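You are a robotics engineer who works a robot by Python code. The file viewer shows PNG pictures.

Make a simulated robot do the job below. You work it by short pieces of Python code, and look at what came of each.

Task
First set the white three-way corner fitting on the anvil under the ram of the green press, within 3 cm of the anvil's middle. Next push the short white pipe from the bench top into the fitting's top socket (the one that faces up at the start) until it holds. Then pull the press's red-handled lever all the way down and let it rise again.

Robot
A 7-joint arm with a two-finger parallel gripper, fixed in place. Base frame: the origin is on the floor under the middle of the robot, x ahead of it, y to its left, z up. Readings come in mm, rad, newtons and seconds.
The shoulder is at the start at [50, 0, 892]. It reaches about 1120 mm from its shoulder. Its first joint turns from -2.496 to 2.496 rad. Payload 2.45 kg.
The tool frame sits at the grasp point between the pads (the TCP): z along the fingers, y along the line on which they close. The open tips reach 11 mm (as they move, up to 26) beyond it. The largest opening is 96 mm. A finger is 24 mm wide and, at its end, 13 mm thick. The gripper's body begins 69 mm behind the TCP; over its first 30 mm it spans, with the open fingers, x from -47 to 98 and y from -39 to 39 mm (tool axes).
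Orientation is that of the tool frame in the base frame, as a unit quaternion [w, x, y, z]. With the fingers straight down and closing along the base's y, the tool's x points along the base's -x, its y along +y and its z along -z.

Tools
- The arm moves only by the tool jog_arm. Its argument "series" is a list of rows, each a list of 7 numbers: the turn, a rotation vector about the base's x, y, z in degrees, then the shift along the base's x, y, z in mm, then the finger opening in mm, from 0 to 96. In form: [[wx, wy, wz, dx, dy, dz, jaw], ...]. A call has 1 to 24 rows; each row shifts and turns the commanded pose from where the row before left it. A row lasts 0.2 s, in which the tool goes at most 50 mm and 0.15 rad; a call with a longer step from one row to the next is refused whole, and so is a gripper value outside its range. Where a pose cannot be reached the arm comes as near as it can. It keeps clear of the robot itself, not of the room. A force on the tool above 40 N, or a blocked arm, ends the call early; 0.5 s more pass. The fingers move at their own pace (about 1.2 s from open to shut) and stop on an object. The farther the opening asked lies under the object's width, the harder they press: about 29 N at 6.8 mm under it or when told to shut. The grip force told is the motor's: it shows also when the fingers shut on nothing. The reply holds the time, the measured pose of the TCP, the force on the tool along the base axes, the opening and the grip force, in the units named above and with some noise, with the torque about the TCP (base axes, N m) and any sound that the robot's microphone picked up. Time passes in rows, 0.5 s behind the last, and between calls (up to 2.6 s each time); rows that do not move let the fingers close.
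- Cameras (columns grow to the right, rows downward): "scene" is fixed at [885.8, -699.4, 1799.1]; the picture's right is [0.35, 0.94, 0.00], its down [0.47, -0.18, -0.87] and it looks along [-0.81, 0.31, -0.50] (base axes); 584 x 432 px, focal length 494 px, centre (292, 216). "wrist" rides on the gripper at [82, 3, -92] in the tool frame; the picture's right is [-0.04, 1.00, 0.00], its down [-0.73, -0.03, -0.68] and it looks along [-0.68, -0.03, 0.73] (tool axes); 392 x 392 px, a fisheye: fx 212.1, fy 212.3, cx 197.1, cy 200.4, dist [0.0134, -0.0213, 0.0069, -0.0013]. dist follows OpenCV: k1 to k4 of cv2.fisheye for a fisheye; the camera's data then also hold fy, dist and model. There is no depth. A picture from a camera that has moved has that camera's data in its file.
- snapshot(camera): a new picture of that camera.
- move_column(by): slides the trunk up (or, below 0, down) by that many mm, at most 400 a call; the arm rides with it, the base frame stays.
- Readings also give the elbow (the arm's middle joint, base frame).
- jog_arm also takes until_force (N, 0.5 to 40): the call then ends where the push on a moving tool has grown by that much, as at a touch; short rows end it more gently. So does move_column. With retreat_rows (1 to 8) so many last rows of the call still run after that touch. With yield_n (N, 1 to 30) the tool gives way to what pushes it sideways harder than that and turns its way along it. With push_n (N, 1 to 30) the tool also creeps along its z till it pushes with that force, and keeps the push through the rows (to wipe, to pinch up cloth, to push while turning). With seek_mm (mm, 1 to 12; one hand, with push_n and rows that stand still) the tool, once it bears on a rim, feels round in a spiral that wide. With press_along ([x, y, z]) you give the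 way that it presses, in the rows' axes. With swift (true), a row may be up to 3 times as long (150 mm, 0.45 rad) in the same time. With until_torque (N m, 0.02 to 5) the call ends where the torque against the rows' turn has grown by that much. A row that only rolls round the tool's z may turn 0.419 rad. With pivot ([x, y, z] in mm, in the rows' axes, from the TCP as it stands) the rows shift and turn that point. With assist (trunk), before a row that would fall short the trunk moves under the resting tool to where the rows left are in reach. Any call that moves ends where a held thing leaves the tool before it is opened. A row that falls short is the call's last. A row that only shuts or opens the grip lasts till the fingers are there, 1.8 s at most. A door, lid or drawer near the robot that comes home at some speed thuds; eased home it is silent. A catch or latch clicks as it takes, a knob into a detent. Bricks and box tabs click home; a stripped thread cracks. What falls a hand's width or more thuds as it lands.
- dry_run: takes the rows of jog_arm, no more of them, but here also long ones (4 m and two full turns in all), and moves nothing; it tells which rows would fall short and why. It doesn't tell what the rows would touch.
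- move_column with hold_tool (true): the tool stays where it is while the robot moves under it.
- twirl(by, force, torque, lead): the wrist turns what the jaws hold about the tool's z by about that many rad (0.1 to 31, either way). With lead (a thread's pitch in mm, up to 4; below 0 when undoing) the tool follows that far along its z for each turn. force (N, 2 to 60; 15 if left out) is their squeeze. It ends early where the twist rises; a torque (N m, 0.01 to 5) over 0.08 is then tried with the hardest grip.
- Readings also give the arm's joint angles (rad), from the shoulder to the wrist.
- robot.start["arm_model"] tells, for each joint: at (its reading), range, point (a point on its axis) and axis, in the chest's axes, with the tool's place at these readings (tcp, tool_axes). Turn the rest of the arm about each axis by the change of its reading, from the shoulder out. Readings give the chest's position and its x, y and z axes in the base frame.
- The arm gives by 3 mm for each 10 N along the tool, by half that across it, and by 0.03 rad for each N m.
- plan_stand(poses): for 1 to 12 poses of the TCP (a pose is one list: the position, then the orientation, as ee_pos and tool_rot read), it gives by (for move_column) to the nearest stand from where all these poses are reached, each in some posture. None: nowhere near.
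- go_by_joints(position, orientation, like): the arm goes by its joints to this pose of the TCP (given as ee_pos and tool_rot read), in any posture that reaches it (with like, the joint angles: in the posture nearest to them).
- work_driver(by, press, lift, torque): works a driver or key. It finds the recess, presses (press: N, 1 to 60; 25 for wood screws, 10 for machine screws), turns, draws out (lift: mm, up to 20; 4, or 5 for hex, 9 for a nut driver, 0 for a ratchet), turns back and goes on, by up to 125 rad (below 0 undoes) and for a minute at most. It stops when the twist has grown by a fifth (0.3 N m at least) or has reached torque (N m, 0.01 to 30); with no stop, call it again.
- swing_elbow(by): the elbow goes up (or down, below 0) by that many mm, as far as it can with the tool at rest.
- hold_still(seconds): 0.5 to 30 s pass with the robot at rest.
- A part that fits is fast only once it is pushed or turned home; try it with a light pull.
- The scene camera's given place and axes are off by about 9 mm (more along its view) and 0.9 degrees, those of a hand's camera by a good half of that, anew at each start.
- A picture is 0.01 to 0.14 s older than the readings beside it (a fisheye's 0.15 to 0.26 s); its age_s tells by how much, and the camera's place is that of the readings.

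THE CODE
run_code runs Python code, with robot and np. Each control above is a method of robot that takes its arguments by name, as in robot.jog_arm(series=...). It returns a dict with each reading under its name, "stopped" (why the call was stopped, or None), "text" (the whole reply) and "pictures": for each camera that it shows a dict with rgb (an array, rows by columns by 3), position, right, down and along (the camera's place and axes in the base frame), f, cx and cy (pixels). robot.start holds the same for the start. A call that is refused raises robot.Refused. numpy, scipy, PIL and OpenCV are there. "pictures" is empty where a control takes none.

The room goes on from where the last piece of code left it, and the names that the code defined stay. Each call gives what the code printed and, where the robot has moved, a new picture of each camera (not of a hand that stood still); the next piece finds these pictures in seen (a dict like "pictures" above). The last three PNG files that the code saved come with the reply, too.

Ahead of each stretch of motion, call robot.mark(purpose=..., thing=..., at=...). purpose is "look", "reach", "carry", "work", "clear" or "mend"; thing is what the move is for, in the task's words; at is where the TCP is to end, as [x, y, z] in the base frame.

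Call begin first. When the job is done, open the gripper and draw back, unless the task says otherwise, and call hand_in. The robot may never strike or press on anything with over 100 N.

Request:
begin()

```text
The code runs in /workdir/runs/start0.
time_s: 0.0
ee_pos: [477.0, -201.4, 1142.1]
tool_rot: [0.0, 0.0, 1.0, 0.001]
ft_force: [1.5, 0.1, 0.9]
torque: [-0.02, -0.01, -0.02]
gripper_width: 96.2
gripper_force: 0.1
joint angles: [0.44, 0.101, 0.0, 0.304, 0.0, 0.543, -0.44]
elbow: [271.6, -105.2, 1440.4]
trunk travel left (down, up): [-552.0, 88.0]
chest position: [0.3, 0.0, 977.8]
chest axes: [[1.0, 0.0, 0.0], [0.0, 1.0, 0.0], [0.0, 0.0, 1.0]]
at 0 s; pictures: scene, wrist
```

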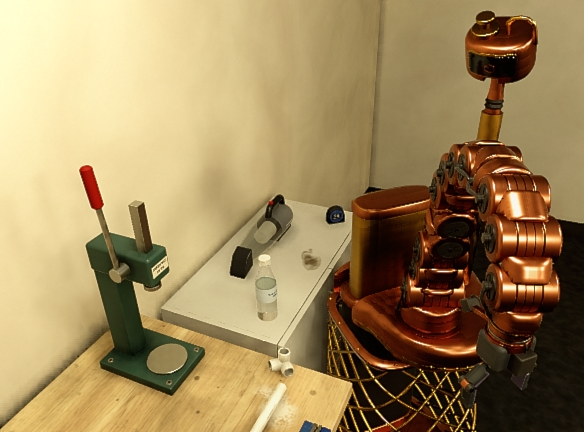

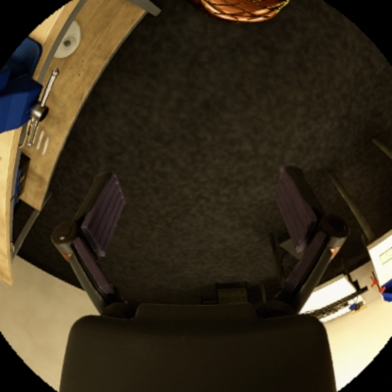

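```python
import cv2, json
from PIL import Image
s=robot.start
for k,v in s.items():
    if k not in('pictures',): print(k, v)
for c,p in s['pictures'].items():
    print(c,{k:v for k,v in p.items() if k!='rgb'})
im=s['pictures']['scene']['rgb']
Image.fromarray(im).resize((1752,1296),Image.LANCZOS).save('a.png')
Image.fromarray(im[150:432,50:350]).resize((1500,1410),Image.LANCZOS).save('b.png')
```

```text
stopped None
text time_s: 0.0
ee_pos: [477.0, -201.4, 1142.1]
tool_rot: [0.0, 0.0, 1.0, 0.001]
ft_force: [1.5, 0.1, 0.9]
torque: [-0.02, -0.01, -0.02]
gripper_width: 96.2
gripper_force: 0.1
joint angles: [0.44, 0.101, 0.0, 0.304, 0.0, 0.543, -0.44]
elbow: [271.6, -105.2, 1440.4]
trunk travel left (down, up): [-552.0, 88.0]
chest position: [0.3, 0.0, 977.8]
chest axes: [[1.0, 0.0, 0.0], [0.0, 1.0, 0.0], [0.0, 0.0, 1.0]]
time_s 0.0
ee_pos [477.0, -201.4, 1142.1]
tool_rot [0.0, 0.0, 1.0, 0.001]
ft_force [1.5, 0.1, 0.9]
torque [-0.02, -0.01, -0.02]
gripper_width 96.2
gripper_force 0.1
joint angles [0.44, 0.101, 0.0, 0.304, 0.0, 0.543, -0.44]
elbow [271.6, -105.2, 1440.4]
trunk travel left (down, up) [-552.0, 88.0]
chest position [0.3, 0.0, 977.8]
chest axes [[1.0, 0.0, 0.0], [0.0, 1.0, 0.0], [0.0, 0.0, 1.0]]
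arm_model {'at': [0.44, 0.10105, 0.0, 0.30299, 0.0, 0.5421, -0.43947], 'range': [[-2.46091, 2.46091], [-0.41888, 0.64577], [-0.62832, 0.62832], [-0.29671, 0.64577], [-2.86234, 2.86234], [-0.68068, 0.68068], [-3.00197, 3.00197]], 'point': [[50.0, 0.0, -84.9], [69.0, -9.0, 137.7], [106.7, -26.7, 270.7], [270.3, -103.7, 461.8], [333.3, -133.4, 465.7], [477.4, -201.2, 376.8], [477.4, -201.2, 316.8]], 'axis': [[0.0, 0.0, -1.0], [1.278, 2.7142, 0.0001], [1.7268, -0.8131, -0.5975], [1.7039, 3.6189, -0.0001], [0.9033, -0.4253, 0.0556], [1.2779, 2.7142, 0.0], [-0.0002, 0.0001, -1.0]], 'slides': [False, False, False, False, False, False, False], 'tcp': [477.3, -201.2, 165.2], 'tool_axes': [[-1.0, 0.0005, 0.0002], [0.0005, 1.0, 0.0001], [-0.0002, 0.0001, -1.0]]}
scene {'position': array([ 885.8, -699.4, 1799.1]), 'right': array([0.353 , 0.9356, 0.    ]), 'down': array([ 0.4689, -0.1769, -0.8653]), 'along': array([-0.8096,  0.3055, -0.5012]), 'f': 494.0, 'cx': 292.0, 'cy': 216.0, 'age_s': 0.043}
wrist {'position': array([ 396.9, -198.6, 1236.2]), 'right': array([ 4.130e-02,  9.992e-01, -8.000e-04]), 'down': array([ 0.7332, -0.0299,  0.6795]), 'along': array([ 0.6788, -0.0286, -0.7338]), 'f': 212.1, 'cx': 197.1, 'cy': 200.4, 'fy': 212.3, 'dist': array([ 0.0134, -0.0213,  0.0069, -0.0013]), 'model': 'fisheye', 'age_s': 0.224}
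at 0 s; pictures: a.png, b.png
```

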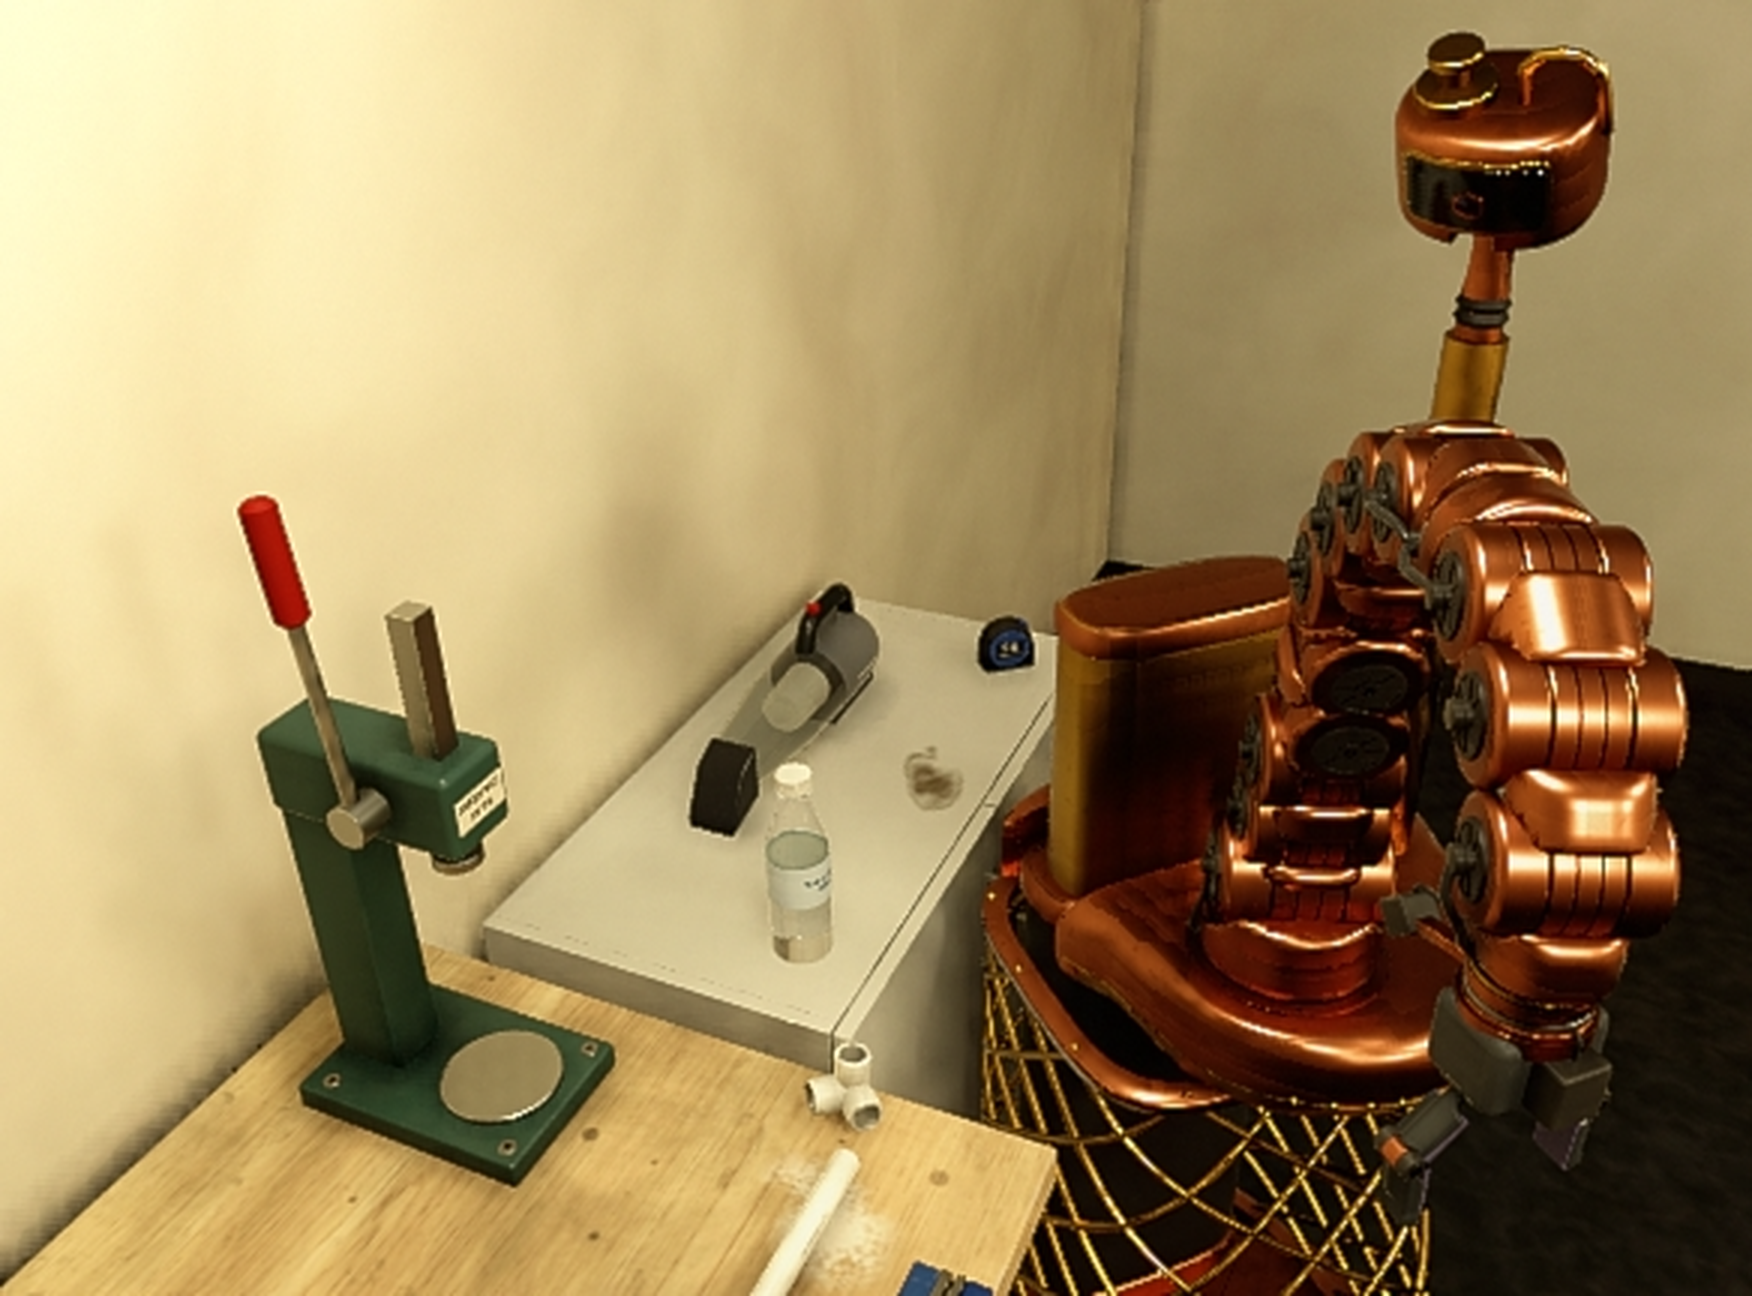

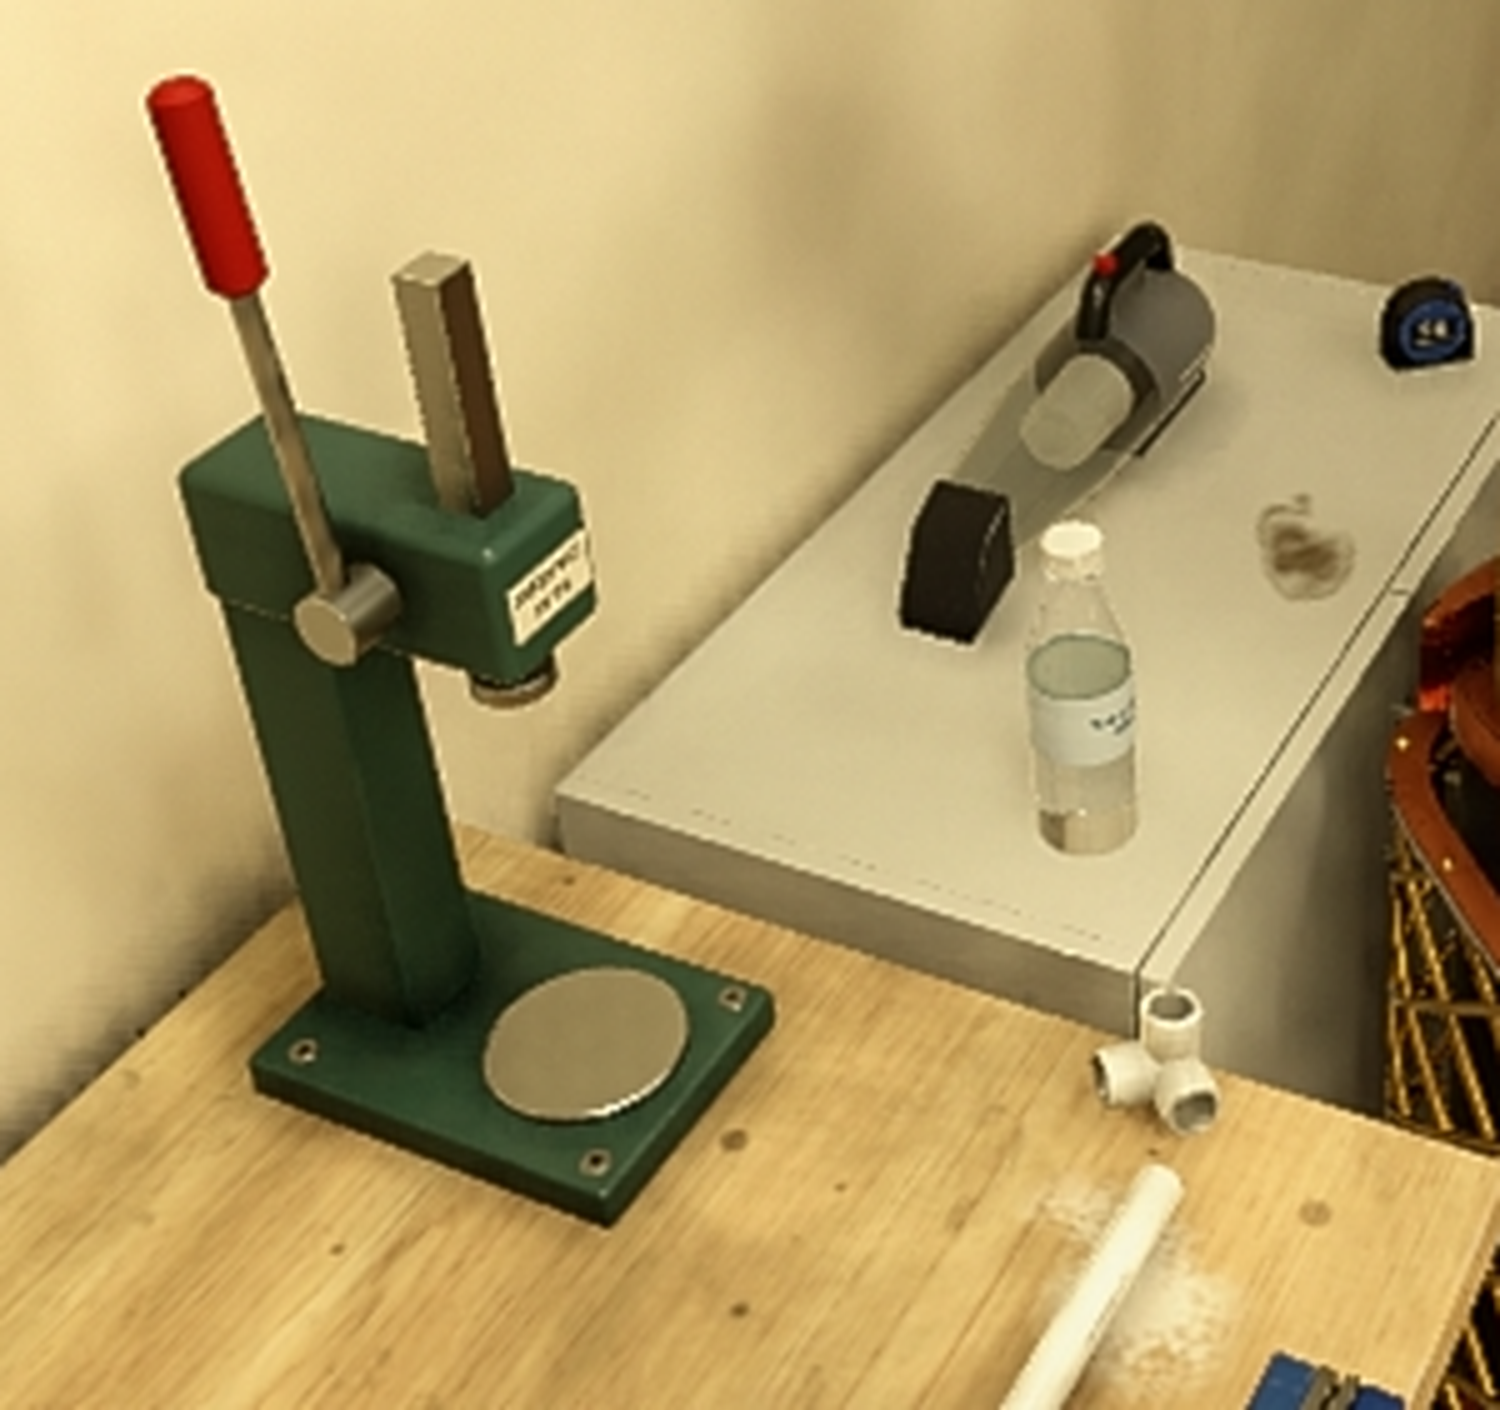

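```python
from scipy.spatial.transform import Rotation as Rot
from scipy.optimize import least_squares
np.set_printoptions(precision=3,suppress=True,linewidth=150)
def camR(p): return np.array([p['right'],p['down'],p['along']])
def ray(p,u,v):
    if p.get('model')=='fisheye':
        x=(u-p['cx'])/p['f']; y=(v-p['cy'])/p['fy']; td=np.hypot(x,y); k=p['dist']; t=td
        for _ in range(20):
            f=t*(1+k[0]*t**2+k[1]*t**4+k[2]*t**6+k[3]*t**8)-td
            t-=f/(1+3*k[0]*t**2+5*k[1]*t**4+7*k[2]*t**6+9*k[3]*t**8)
        d=np.array([np.sin(t)*x/max(td,1e-9),np.sin(t)*y/max(td,1e-9),np.cos(t)])
    else:
        d=np.array([(u-p['cx'])/p['f'],(v-p['cy'])/p['f'],1.]); d/=np.linalg.norm(d)
    return camR(p).T@d
def proj(p,X):
    X=np.atleast_2d(np.array(X,float)); c=(X-p['position'])@camR(p).T
    if p.get('model')=='fisheye':
        r=np.hypot(c[:,0],c[:,1]); t=np.arctan2(r,c[:,2]); k=p['dist']
        td=t*(1+k[0]*t**2+k[1]*t**4+k[2]*t**6+k[3]*t**8); r=np.maximum(r,1e-9)
        return np.c_[p['cx']+p['f']*td*c[:,0]/r,p['cy']+p['fy']*td*c[:,1]/r]
    return np.c_[p['cx']+p['f']*c[:,0]/c[:,2],p['cy']+p['f']*c[:,1]/c[:,2]]
def onz(p,u,v,z):
    d=ray(p,u,v); return p['position']+d*(z-p['position'][2])/d[2]
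def tri(obs):
    A=np.zeros((3,3));b=np.zeros(3)
    for p,u,v in obs:
        d=ray(p,u,v);M=np.eye(3)-np.outer(d,d);A+=M;b+=M@p['position']
    X=np.linalg.solve(A,b)
    return X,[float(np.linalg.norm(np.cross(X-p['position'],ray(p,u,v)))) for p,u,v in obs]
def crop(p,x0,y0,x1,y1,name,sc=None,pts=None,grid=True,gain=1.0):
    rgb=p['rgb'] if isinstance(p,dict) else p
    sc=sc or max(1,int(1300/max(x1-x0,y1-y0)))
    a=np.clip(rgb[y0:y1,x0:x1].astype(float)*gain,0,255).astype(np.uint8)
    a=cv2.resize(a,None,fx=sc,fy=sc,interpolation=cv2.INTER_CUBIC)
    if grid:
        st=10 if (x1-x0)<=150 else 20
        for x in range((x0+st-1)//st*st,x1,st):
            X=int((x-x0+.5)*sc); cv2.line(a,(X,0),(X,10),(0,255,255),1); cv2.putText(a,str(x),(X-14,24),0,.45,(0,255,255),1)
            for y in range((y0+st-1)//st*st,y1,st): cv2.circle(a,(X,int((y-y0+.5)*sc)),1,(0,160,255),-1)
        for y in range((y0+st-1)//st*st,y1,st):
            Y=int((y-y0+.5)*sc); cv2.line(a,(0,Y),(10,Y),(0,255,255),1); cv2.putText(a,str(y),(12,Y+4),0,.45,(0,255,255),1)
    if pts is not None:
        for u,v in pts: cv2.circle(a,(int((u-x0+.5)*sc),int((v-y0+.5)*sc)),2,(255,0,255),-1)
    Image.fromarray(a).save(name); return sc
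S0=s['pictures']['scene'];W0=s['pictures']['wrist']
crop(W0,0,0,392,392,'a.png',4)
crop(W0,0,0,180,300,'b.png',5)
for z in (750,800,850,900,950):
    print(z,[onz(S0,u,v,z).round() for u,v in [(352,383),(171,394),(100,366),(204,354),(283,370),(281,387),(256,431),(143,315)]])
```

```text
750 [array([  82., -224.,  750.]), array([ -52., -683.,  750.]), array([-219., -853.,  750.]), array([-161., -573.,  750.]), array([ -26., -382.,  750.]), array([  27., -407.,  750.]), array([ 131., -508.,  750.]), array([-393., -718.,  750.])]
800 [array([ 120., -247.,  800.]), array([  -8., -684.,  800.]), array([-166., -846.,  800.]), array([-111., -579.,  800.]), array([  18., -397.,  800.]), array([  68., -421.,  800.]), array([ 167., -517.,  800.]), array([-332., -717.,  800.])]
850 [array([ 159., -270.,  850.]), array([  37., -685.,  850.]), array([-114., -838.,  850.]), array([ -61., -585.,  850.]), array([  61., -412.,  850.]), array([ 109., -435.,  850.]), array([ 203., -526.,  850.]), array([-271., -716.,  850.])]
900 [array([ 197., -292.,  900.]), array([  82., -685.,  900.]), array([ -61., -831.,  900.]), array([ -12., -591.,  900.]), array([ 105., -427.,  900.]), array([ 150., -449.,  900.]), array([ 239., -535.,  900.]), array([-210., -716.,  900.])]
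950 [array([ 235., -315.,  950.]), array([ 126., -686.,  950.]), array([  -8., -824.,  950.]), array([  38., -597.,  950.]), array([ 148., -442.,  950.]), array([ 191., -462.,  950.]), array([ 275., -544.,  950.]), array([-149., -715.,  950.])]
at 0 s; pictures: a.png, b.png
```

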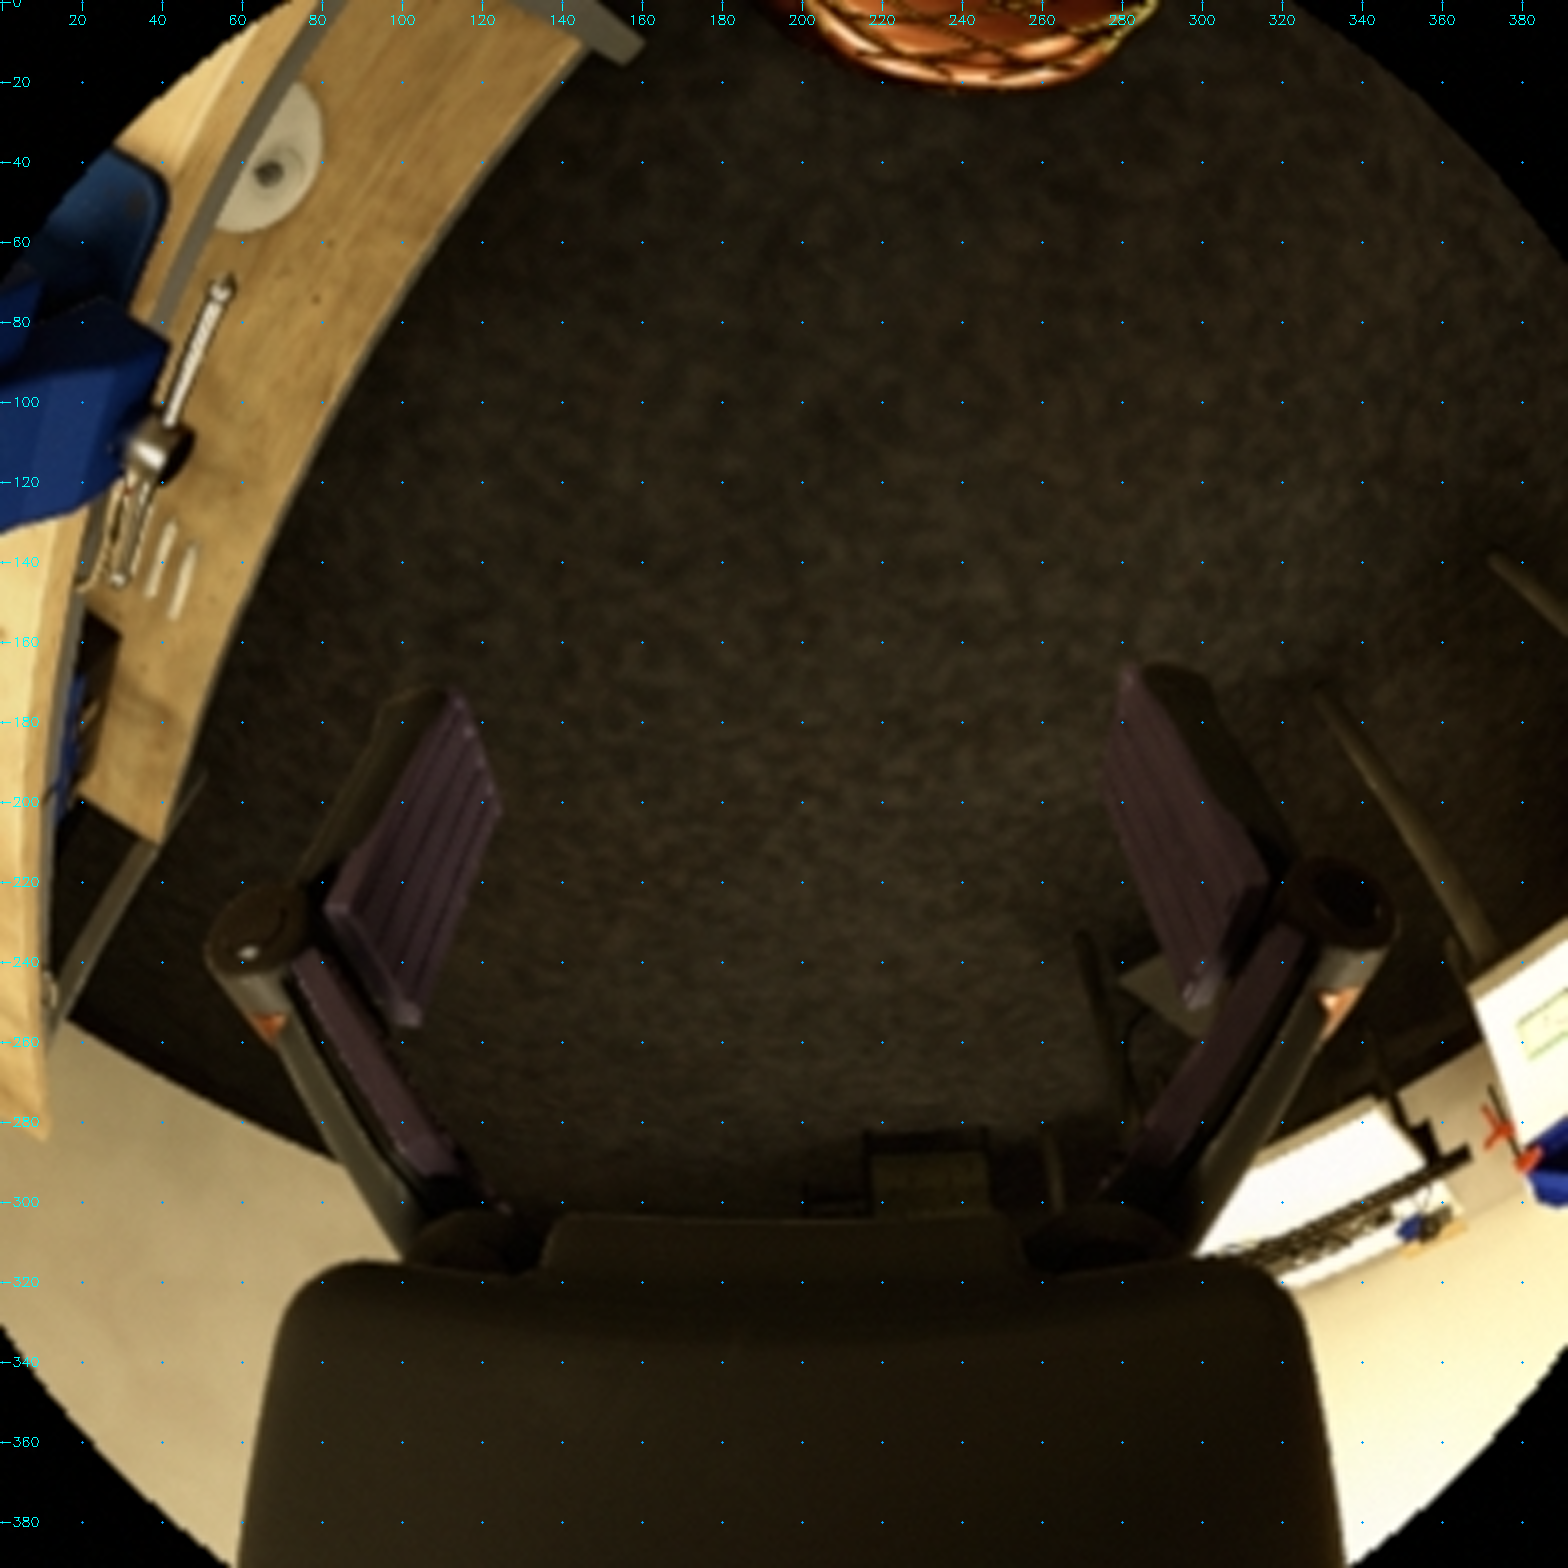

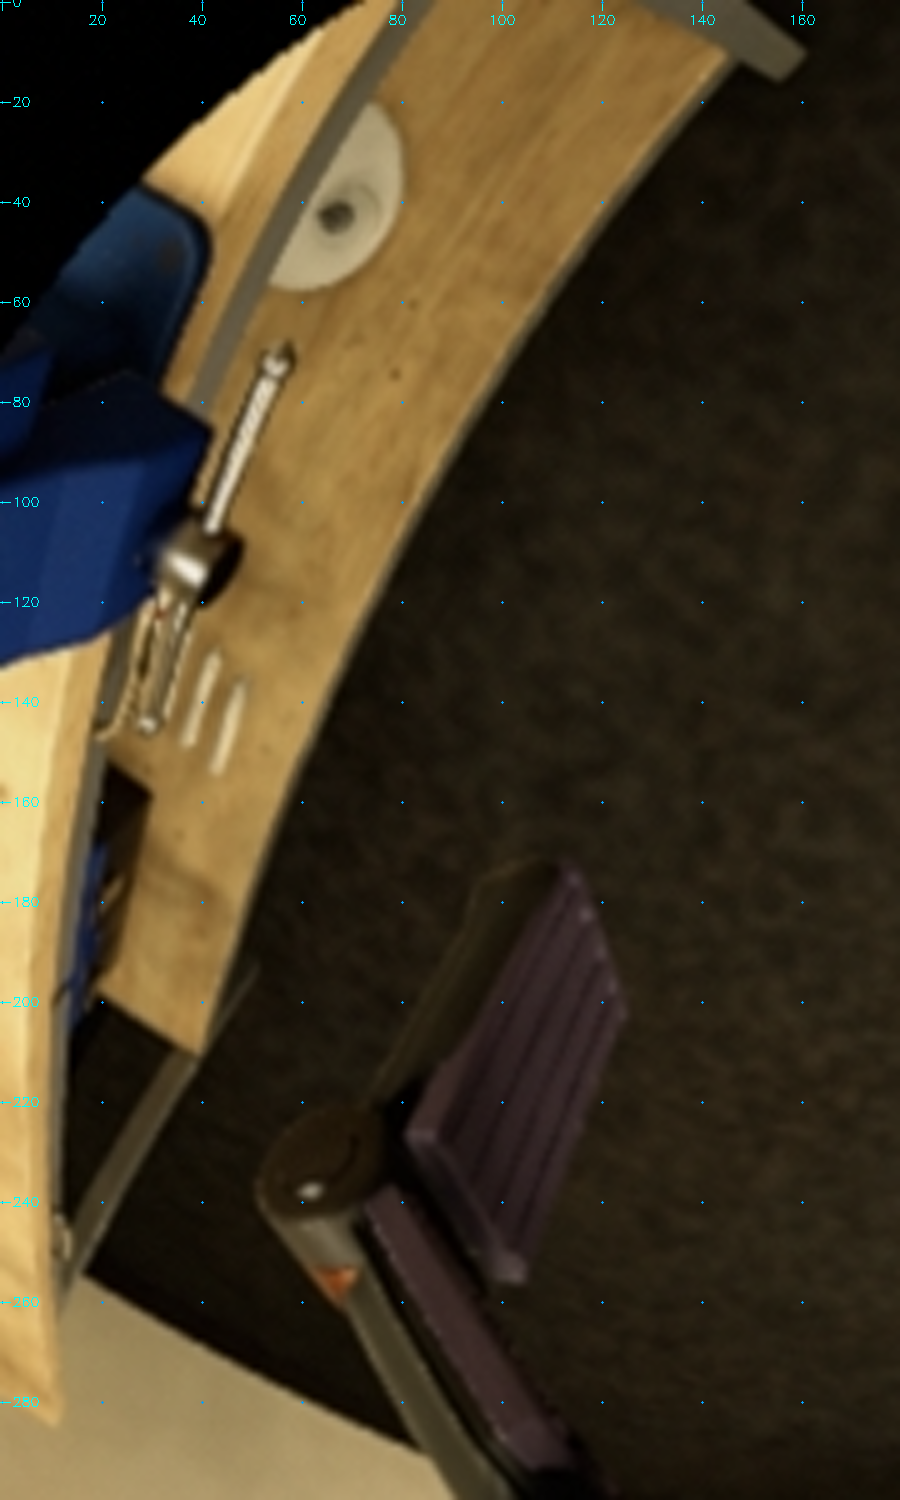

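```python
for z in (800,850,900,950,1000):
    print(z,[onz(S0,u,v,z).round() for u,v in [(352,383),(335,428)]],[onz(W0,u,v,z).round()[:2] for u,v in [(59,14),(40,40),(12.5,131),(7.5,180),(5,220)]])
crop(S0,230,335,370,432,'a.png',10)
crop(S0,60,150,220,410,'b.png',6)
```

```text
800 [array([ 120., -247.,  800.]), array([ 224., -343.,  800.])] [array([ 270., -476.]), array([ 312., -537.]), array([ 513., -724.]), array([ 677., -873.]), array([  886., -1088.])]
850 [array([ 159., -270.,  850.]), array([ 257., -361.,  850.])] [array([ 285., -445.]), array([ 322., -499.]), array([ 500., -664.]), array([ 645., -796.]), array([ 830., -986.])]
900 [array([ 197., -292.,  900.]), array([ 291., -379.,  900.])] [array([ 299., -413.]), array([ 331., -460.]), array([ 487., -604.]), array([ 613., -718.]), array([ 774., -884.])]
950 [array([ 235., -315.,  950.]), array([ 324., -397.,  950.])] [array([ 314., -381.]), array([ 341., -421.]), array([ 473., -544.]), array([ 580., -641.]), array([ 718., -782.])]
1000 [array([ 273., -338., 1000.]), array([ 357., -415., 1000.])] [array([ 328., -349.]), array([ 351., -382.]), array([ 460., -483.]), array([ 548., -564.]), array([ 662., -680.])]
at 0 s; pictures: a.png, b.png
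```

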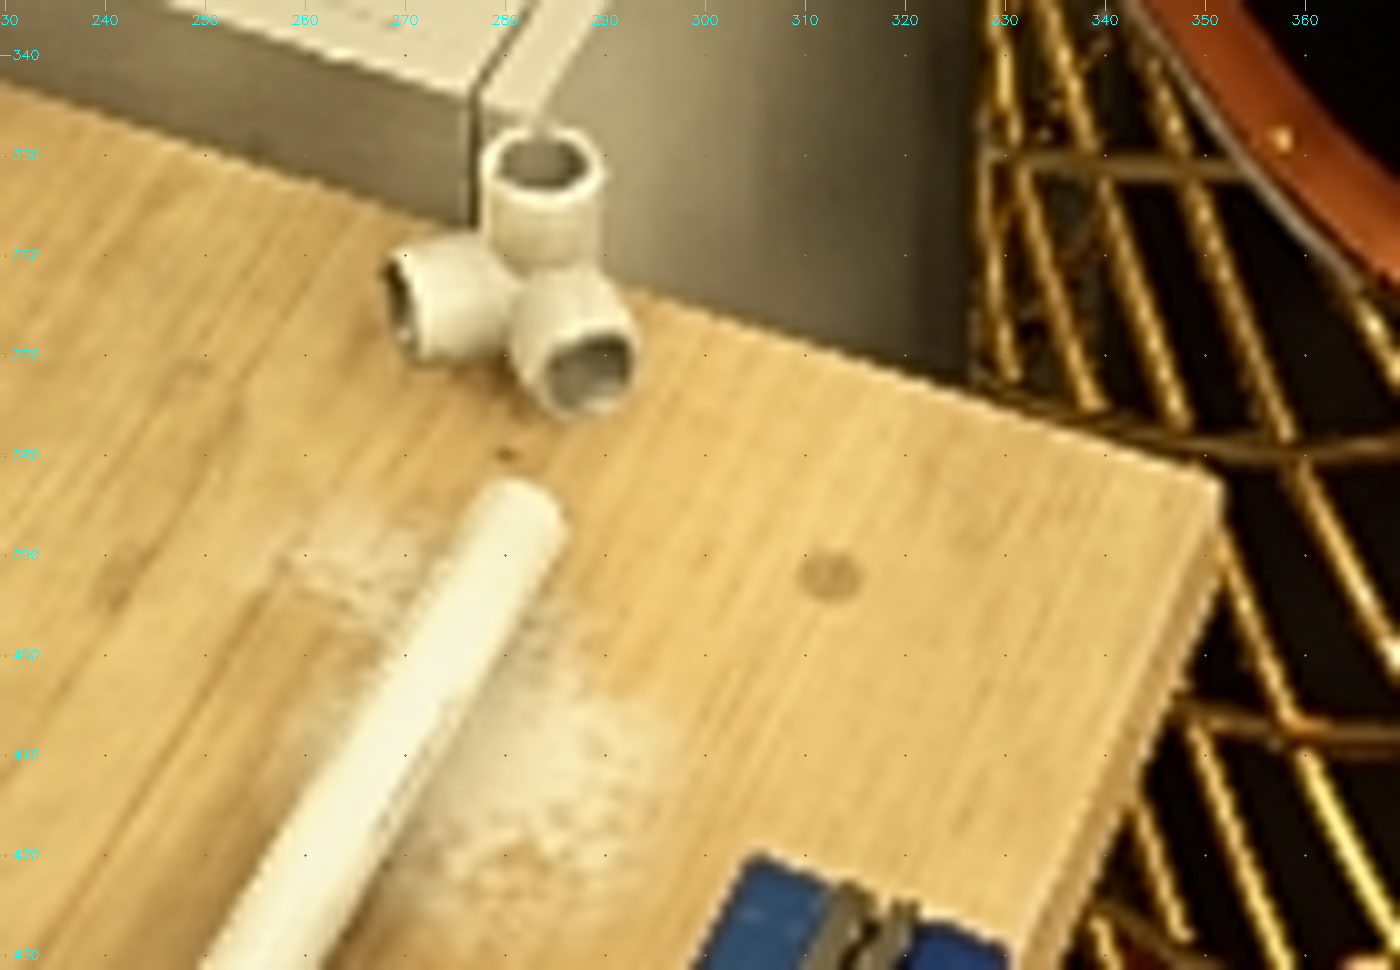

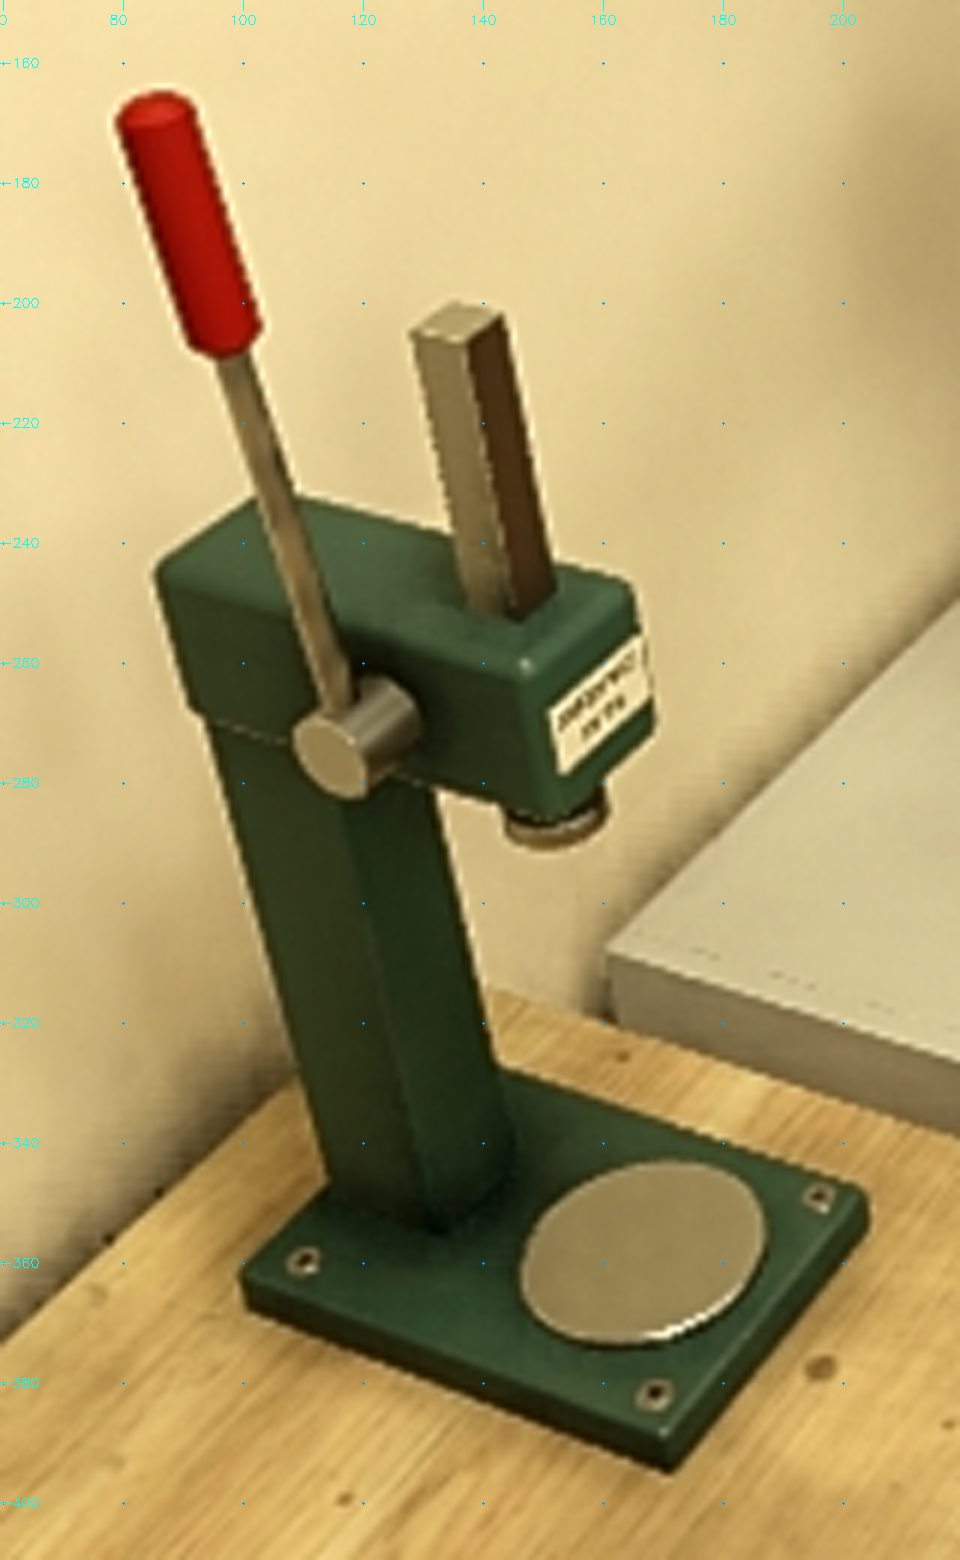

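```python
zb=932
def vert(p,u,v,xy):
    d=ray(p,u,v); o=p['position']; t=np.dot(np.array(xy[:2])-o[:2],d[:2])/np.dot(d[:2],d[:2]); return o+t*d
c1=onz(S0,171,394.5,zb); c2=onz(S0,100,367.5,zb); c3=onz(S0,204.5,353.5,zb)
print('base',c1,c2,c3,np.linalg.norm(c1-c2),np.linalg.norm(c1-c3), (c1-c2)/np.linalg.norm(c1-c2))
print('plate top',vert(S0,170,388,c1))
an=onz(S0,166.5,357.7,zb+24); print('anvil',an, np.linalg.norm(onz(S0,146,361,zb+24)-onz(S0,187,355,zb+24)))
print('ram bottom',vert(S0,152,285.5,an),'ram top',vert(S0,135.5,203,an))
print('fit',onz(S0,284,364,zb+14), vert(S0,283.6,351,onz(S0,284,364,zb+14)), onz(S0,288.5,371.5,zb+14),onz(S0,269.5,365,zb+14))
print('pipe',onz(S0,281.5,386,zb+10),onz(S0,255.5,431,zb+10), np.linalg.norm(onz(S0,249.5,431,zb+10)-onz(S0,261.5,431,zb+10)))
fw=(c1-c2)/np.linalg.norm(c1-c2); sd=np.array([fw[1],-fw[0],0])
def onplane(p,u,v,P,n):
    d=ray(p,u,v);o=p['position'];return o+d*np.dot(P-o,n)/np.dot(d,n)
for off in (45,55,65):
    h=onplane(S0,117,274,an+sd*off,sd); t=onplane(S0,85.5,167.5,an+sd*off,sd); b=onplane(S0,97,205,an+sd*off,sd)
    print(off,h,t,b,np.dot(h-an,fw),np.dot(t-an,fw),np.linalg.norm(t-h),np.linalg.norm(b-h))
M=s['arm_model']
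def fk(q,chest=np.array([0.3,0,977.8])):
    R=np.eye(3);t=np.zeros(3);pts=[]
    for i in range(7):
        p=np.array(M['point'][i]);a=np.array(M['axis'][i])
        pts.append(R@p+t+chest)
        Ri=Rot.from_rotvec(a*(q[i]-M['at'][i])).as_matrix()
        t=R@(p-Ri@p)+t;R=R@Ri
    return R@np.array(M['tcp'])+t+chest,R@np.array(M['tool_axes']).T,np.array(pts)
print(fk(s['joint angles']))
```

```text
base [ 111.637 -686.173  932.   ] [ -22.503 -826.524  932.   ] [  19.21  -593.598  932.   ] 194.14361678812074 130.81653243350445 [0.691 0.723 0.   ]
plate top [ 111.643 -685.84   952.161]
anvil [  25.403 -680.196  956.   ] 91.14468893296387
ram bottom [  25.34  -683.63  1163.767] ram top [  25.307 -686.724 1358.216]
fit [ 128.734 -433.128  946.   ] [ 128.547 -433.661  986.543] [ 152.988 -431.213  946.   ] [ 119.939 -464.879  946.   ]
pipe [ 182.355 -458.313  942.   ] [ 269.087 -543.777  942.   ] 23.718195287776027
45 [  25.643 -745.075 1209.629] [  12.533 -758.792 1436.764] [  17.503 -753.592 1362.924] -46.73627402877708 -65.71079015851227 227.92575022158454 153.7466406666357
55 [  40.216 -744.301 1219.616] [  27.328 -757.785 1442.902] [  32.213 -752.674 1370.313] -36.108456714093876 -54.76151715947714 224.06435910531238 151.1419507101493
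65 [  54.788 -743.527 1229.602] [  42.122 -756.779 1449.041] [  46.923 -751.756 1377.703] -25.48063939941098 -43.812244160442155 220.20296798903996 148.5372607536622
(array([ 475.994, -200.444, 1142.149]), array([[-1.   , -0.   , -0.006],
       [-0.   ,  1.   ,  0.003],
       [ 0.006,  0.003, -1.   ]]), array([[  50.3  ,    0.   ,  892.9  ],
       [  69.3  ,   -9.   , 1115.5  ],
       [ 106.982,  -26.692, 1248.506],
       [ 270.556, -103.679, 1439.633],
       [ 333.569, -133.386, 1443.262],
       [ 477.355, -201.038, 1353.744],
       [ 476.998, -200.869, 1293.745]]))
at 0 s; pictures: none, as the robot has not moved
```

```python
def q2R(q): return Rot.from_quat([q[1],q[2],q[3],q[0]])
def R2q(R): x,y,z,w=R.as_quat(); return [float(w),float(x),float(y),float(z)]
def ori(head,pitch,roll=0):
    h=np.radians(head);t=np.radians(pitch);H=np.array([np.cos(h),np.sin(h),0]);U=np.array([0,0,1.])
    z=H*np.cos(t)-U*np.sin(t);x=H*np.sin(t)+U*np.cos(t)
    return Rot.from_matrix(np.c_[x,np.cross(z,x),z])*Rot.from_rotvec([0,0,np.radians(roll)])
lo,hi=np.array(M['range']).T
def ik(P,R,q0,chest=np.array([0.3,0,977.8])):
    def f(q):
        p,r,_=fk(q,chest);return np.r_[p-P,300*(Rot.from_matrix(r)*R.inv()).as_rotvec(),2*(q-q0)*[1,3,4,4,1,3,1]]
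    r=least_squares(f,np.clip(q0,lo+1e-3,hi-1e-3),bounds=(lo,hi));return r.x,np.linalg.norm(r.fun[:6])
last=s
def cur(): return np.array(last['ee_pos']),q2R(last['tool_rot'])
def longrows(wps,start=None):
    P,R=start or cur();rows=[]
    for p,r,j in wps:
        rows.append([float(a) for a in (*np.degrees((r*R.inv()).as_rotvec()),*(np.array(p)-P),j)]);P=np.array(p,float);R=r
    return rows
for hd in (225,240):
    wps=[([200,-380,1150],ori(hd,50),60),([125,-432,985],ori(hd,45),60),([125,-432,1040],ori(hd,45),60),([25,-680,1030],ori(hd,45),60),([100,-600,1080],ori(hd,45),60),([225,-500,1060],ori(135,90),60),([225,-500,955],ori(135,90),60),([200,-500,1100],ori(135,90),60),([85,-620,1100],ori(hd,0),60),([25,-680,1085],ori(hd,0),60)]
    q=np.array(s['joint angles'])
    for p,r,j in wps:
        q,e=ik(np.array(p),r,q);print(p,q,round(e,1),fk(q)[2][[3,5]].round().tolist())
    print(robot.dry_run(series=longrows(wps))['text'])
```

```text
[200, -380, 1150] [ 0.691  0.053 -0.007  0.455 -0.708  0.439 -1.235] 0.0 [[202.0, -121.0, 1468.0], [296.0, -284.0, 1312.0]]
[125, -432, 985] [ 0.796  0.2    0.021  0.58  -1.4    0.278 -0.302] 0.1 [[273.0, -242.0, 1360.0], [231.0, -326.0, 1135.0]]
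[125, -432, 1040] [ 0.802  0.144  0.04   0.549 -1.203  0.314 -0.657] 0.0 [[234.0, -216.0, 1408.0], [231.0, -326.0, 1190.0]]
[25, -680, 1030] [ 1.215  0.266  0.08   0.244 -0.894  0.353 -1.801] 0.1 [[144.0, -358.0, 1293.0], [131.0, -574.0, 1180.0]]
[100, -600, 1080] [ 1.07   0.192  0.049  0.336 -0.938  0.37  -1.524] 0.0 [[185.0, -293.0, 1367.0], [206.0, -494.0, 1230.0]]
[225, -500, 1060] [ 1.103  0.175  0.103  0.27  -0.178  0.509 -0.414] 0.0 [[145.0, -295.0, 1379.0], [225.0, -500.0, 1272.0]]
[225, -500, 955] [ 1.109  0.228  0.109  0.3   -0.178  0.417 -0.407] 0.0 [[158.0, -331.0, 1330.0], [225.0, -500.0, 1167.0]]
[200, -500, 1100] [ 1.141  0.153  0.103  0.261 -0.185  0.542 -0.459] 0.0 [[127.0, -283.0, 1396.0], [200.0, -500.0, 1312.0]]
[85, -620, 1100] [ 1.024  0.274 -0.023  0.457 -1.738  0.483 -0.477] 0.0 [[254.0, -314.0, 1287.0], [235.0, -470.0, 1100.0]]
[25, -680, 1085] [ 1.186  0.304 -0.018  0.413 -1.875  0.451 -0.541] 0.0 [[204.0, -357.0, 1254.0], [175.0, -530.0, 1085.0]]
every row is in reach
[200, -380, 1150] [ 0.671  0.03   0.001  0.495 -0.795  0.368 -1.334] 0.0 [[183.0, -106.0, 1479.0], [268.0, -262.0, 1312.0]]
[125, -432, 985] [ 0.773  0.14   0.313  0.646 -1.939  0.425 -0.342] 0.4 [[141.0, -282.0, 1371.0], [200.0, -303.0, 1135.0]]
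[125, -432, 1040] [ 0.75   0.083  0.297  0.619 -1.746  0.415 -0.588] 0.0 [[118.0, -244.0, 1412.0], [200.0, -302.0, 1190.0]]
[25, -680, 1030] [ 1.029  0.225  0.285  0.276 -1.198  0.285 -1.957] 0.2 [[108.0, -342.0, 1307.0], [100.0, -550.0, 1179.0]]
[100, -600, 1080] [ 0.922  0.147  0.24   0.395 -1.382  0.329 -1.495] 0.0 [[129.0, -285.0, 1382.0], [175.0, -470.0, 1230.0]]
[225, -500, 1060] [ 0.861  0.157  0.286  0.251 -0.504  0.53  -0.37 ] 0.0 [[134.0, -293.0, 1365.0], [225.0, -500.0, 1272.0]]
[225, -500, 955] [ 0.88   0.21   0.305  0.282 -0.499  0.44  -0.35 ] 0.0 [[144.0, -326.0, 1317.0], [225.0, -500.0, 1167.0]]
[200, -500, 1100] [ 0.894  0.135  0.28   0.242 -0.514  0.563 -0.417] 0.0 [[116.0, -282.0, 1382.0], [200.0, -500.0, 1312.0]]
[85, -620, 1100] [ 0.998  0.233  0.166  0.555 -2.298  0.545 -0.31 ] 0.1 [[172.0, -330.0, 1319.0], [191.0, -437.0, 1100.0]]
[25, -680, 1085] [ 1.164  0.264  0.164  0.511 -2.468  0.5   -0.35 ] 0.0 [[123.0, -361.0, 1288.0], [131.0, -497.0, 1085.0]]
every row is in reach
at 0 s; pictures: scene, wrist
```

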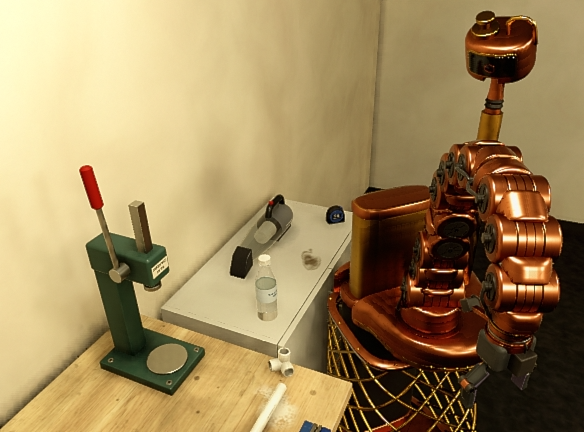

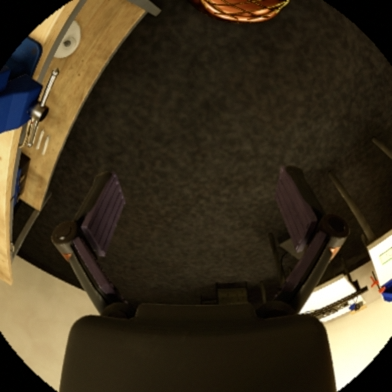

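```python
from scipy.spatial.transform import Slerp
def snap(cam,n=4):
    global last
    ps=[]
    for _ in range(n):
        r=robot.snapshot(camera=cam); ps.append(r['pictures'][cam])
    p=dict(ps[-1]); p['rgb']=np.mean([x['rgb'].astype(float) for x in ps],0).round().astype(np.uint8)
    for k in('position','right','down','along'): p[k]=np.mean([x[k] for x in ps],0)
    return p
def plan(wps,v=40,w=0.12,start=None,smooth=True,j0=None,minrows=2):
    P,R=start or cur(); Ps=[P]+[np.array(x[0],float) for x in wps]; Rs=[R]+[x[1] for x in wps]; Js=[JAW if j0 is None else j0]+[x[2] for x in wps]
    T=[0]
    for i in range(len(wps)): T.append(T[-1]+max(np.linalg.norm(Ps[i+1]-Ps[i])/v,(Rs[i+1]*Rs[i].inv()).magnitude()/w,1e-3))
    n=max(minrows,int(np.ceil(T[-1]))+(2 if smooth and T[-1]>1 else 0))
    wt=np.ones(n)
    if smooth and n>=4: wt[0]=wt[-1]=0.33; wt[1]=wt[-2]=0.72
    elif smooth and n==3: wt[0]=wt[-1]=0.6
    ts=np.clip(np.cumsum(wt)/wt.sum()*T[-1],0,T[-1])
    sl=Slerp(T,Rot.concatenate(Rs)); Pa=np.array(Ps)
    pts=[(np.array([np.interp(t,T,Pa[:,k]) for k in range(3)]),sl(t),Js[max(1,int(np.searchsorted(T,t-1e-9)))]) for t in ts]
    return longrows(pts,(P,R))
def rep(r):
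    print({k:r.get(k) for k in('time_s','stopped','ee_pos','tool_rot','ft_force','torque','gripper_width','gripper_force','joint angles','chest position')})
    ex=[l for l in r['text'].split('\n') if not l.startswith(('time_s','ee_pos','tool_rot','ft_force','torque','gripper_','joint','elbow','trunk','chest'))]
    if ex: print(ex)
CMD=cur(); JAW=96
def go(wps,v=40,w=0.12,extra=None,**kw):
    global last,CMD,JAW
    rows=plan(wps,v,w,start=CMD)+(extra or [])
    for i in range(0,len(rows),24):
        last=robot.jog_arm(series=rows[i:i+24],**kw)
        if last['stopped']: break
    JAW=rows[-1][6]
    CMD=cur() if last['stopped'] else (np.array(wps[-1][0],float),wps[-1][1])
    rep(last); P,R=cur(); print('rows',len(rows),'err',P-wps[-1][0],np.degrees((R*wps[-1][1].inv()).as_rotvec()))
    return last
S0a=snap('scene',8)
R1=ori(225,45); P1=[208,-352,1098]
rows=plan([(P1,R1,64)],start=CMD); print(robot.dry_run(series=rows)['text'])
robot.mark(purpose='reach',thing='white three-way corner fitting',at=[128,-432,985])
go([(P1,R1,64)])
W1=snap('wrist');S1=snap('scene')
crop(W1,0,0,392,392,'a.png',4)
```

```text
every row is in reach
{'time_s': 2.9, 'stopped': None, 'ee_pos': [208.6, -350.8, 1098.3], 'tool_rot': [-0.353, -0.353, 0.854, -0.147], 'ft_force': [0.2, -0.1, 0.8], 'torque': [0.0, 0.03, -0.03], 'gripper_width': 64.0, 'gripper_force': 0.0, 'joint angles': [0.644, 0.016, -0.099, 0.513, -0.614, 0.412, -1.164], 'chest position': [0.5, -0.1, 977.8]}
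rows 12 err [0.6 1.2 0.3] [-0.047 -0.104 -0.041]
at 3 s; pictures: scene, wrist, a.png
```

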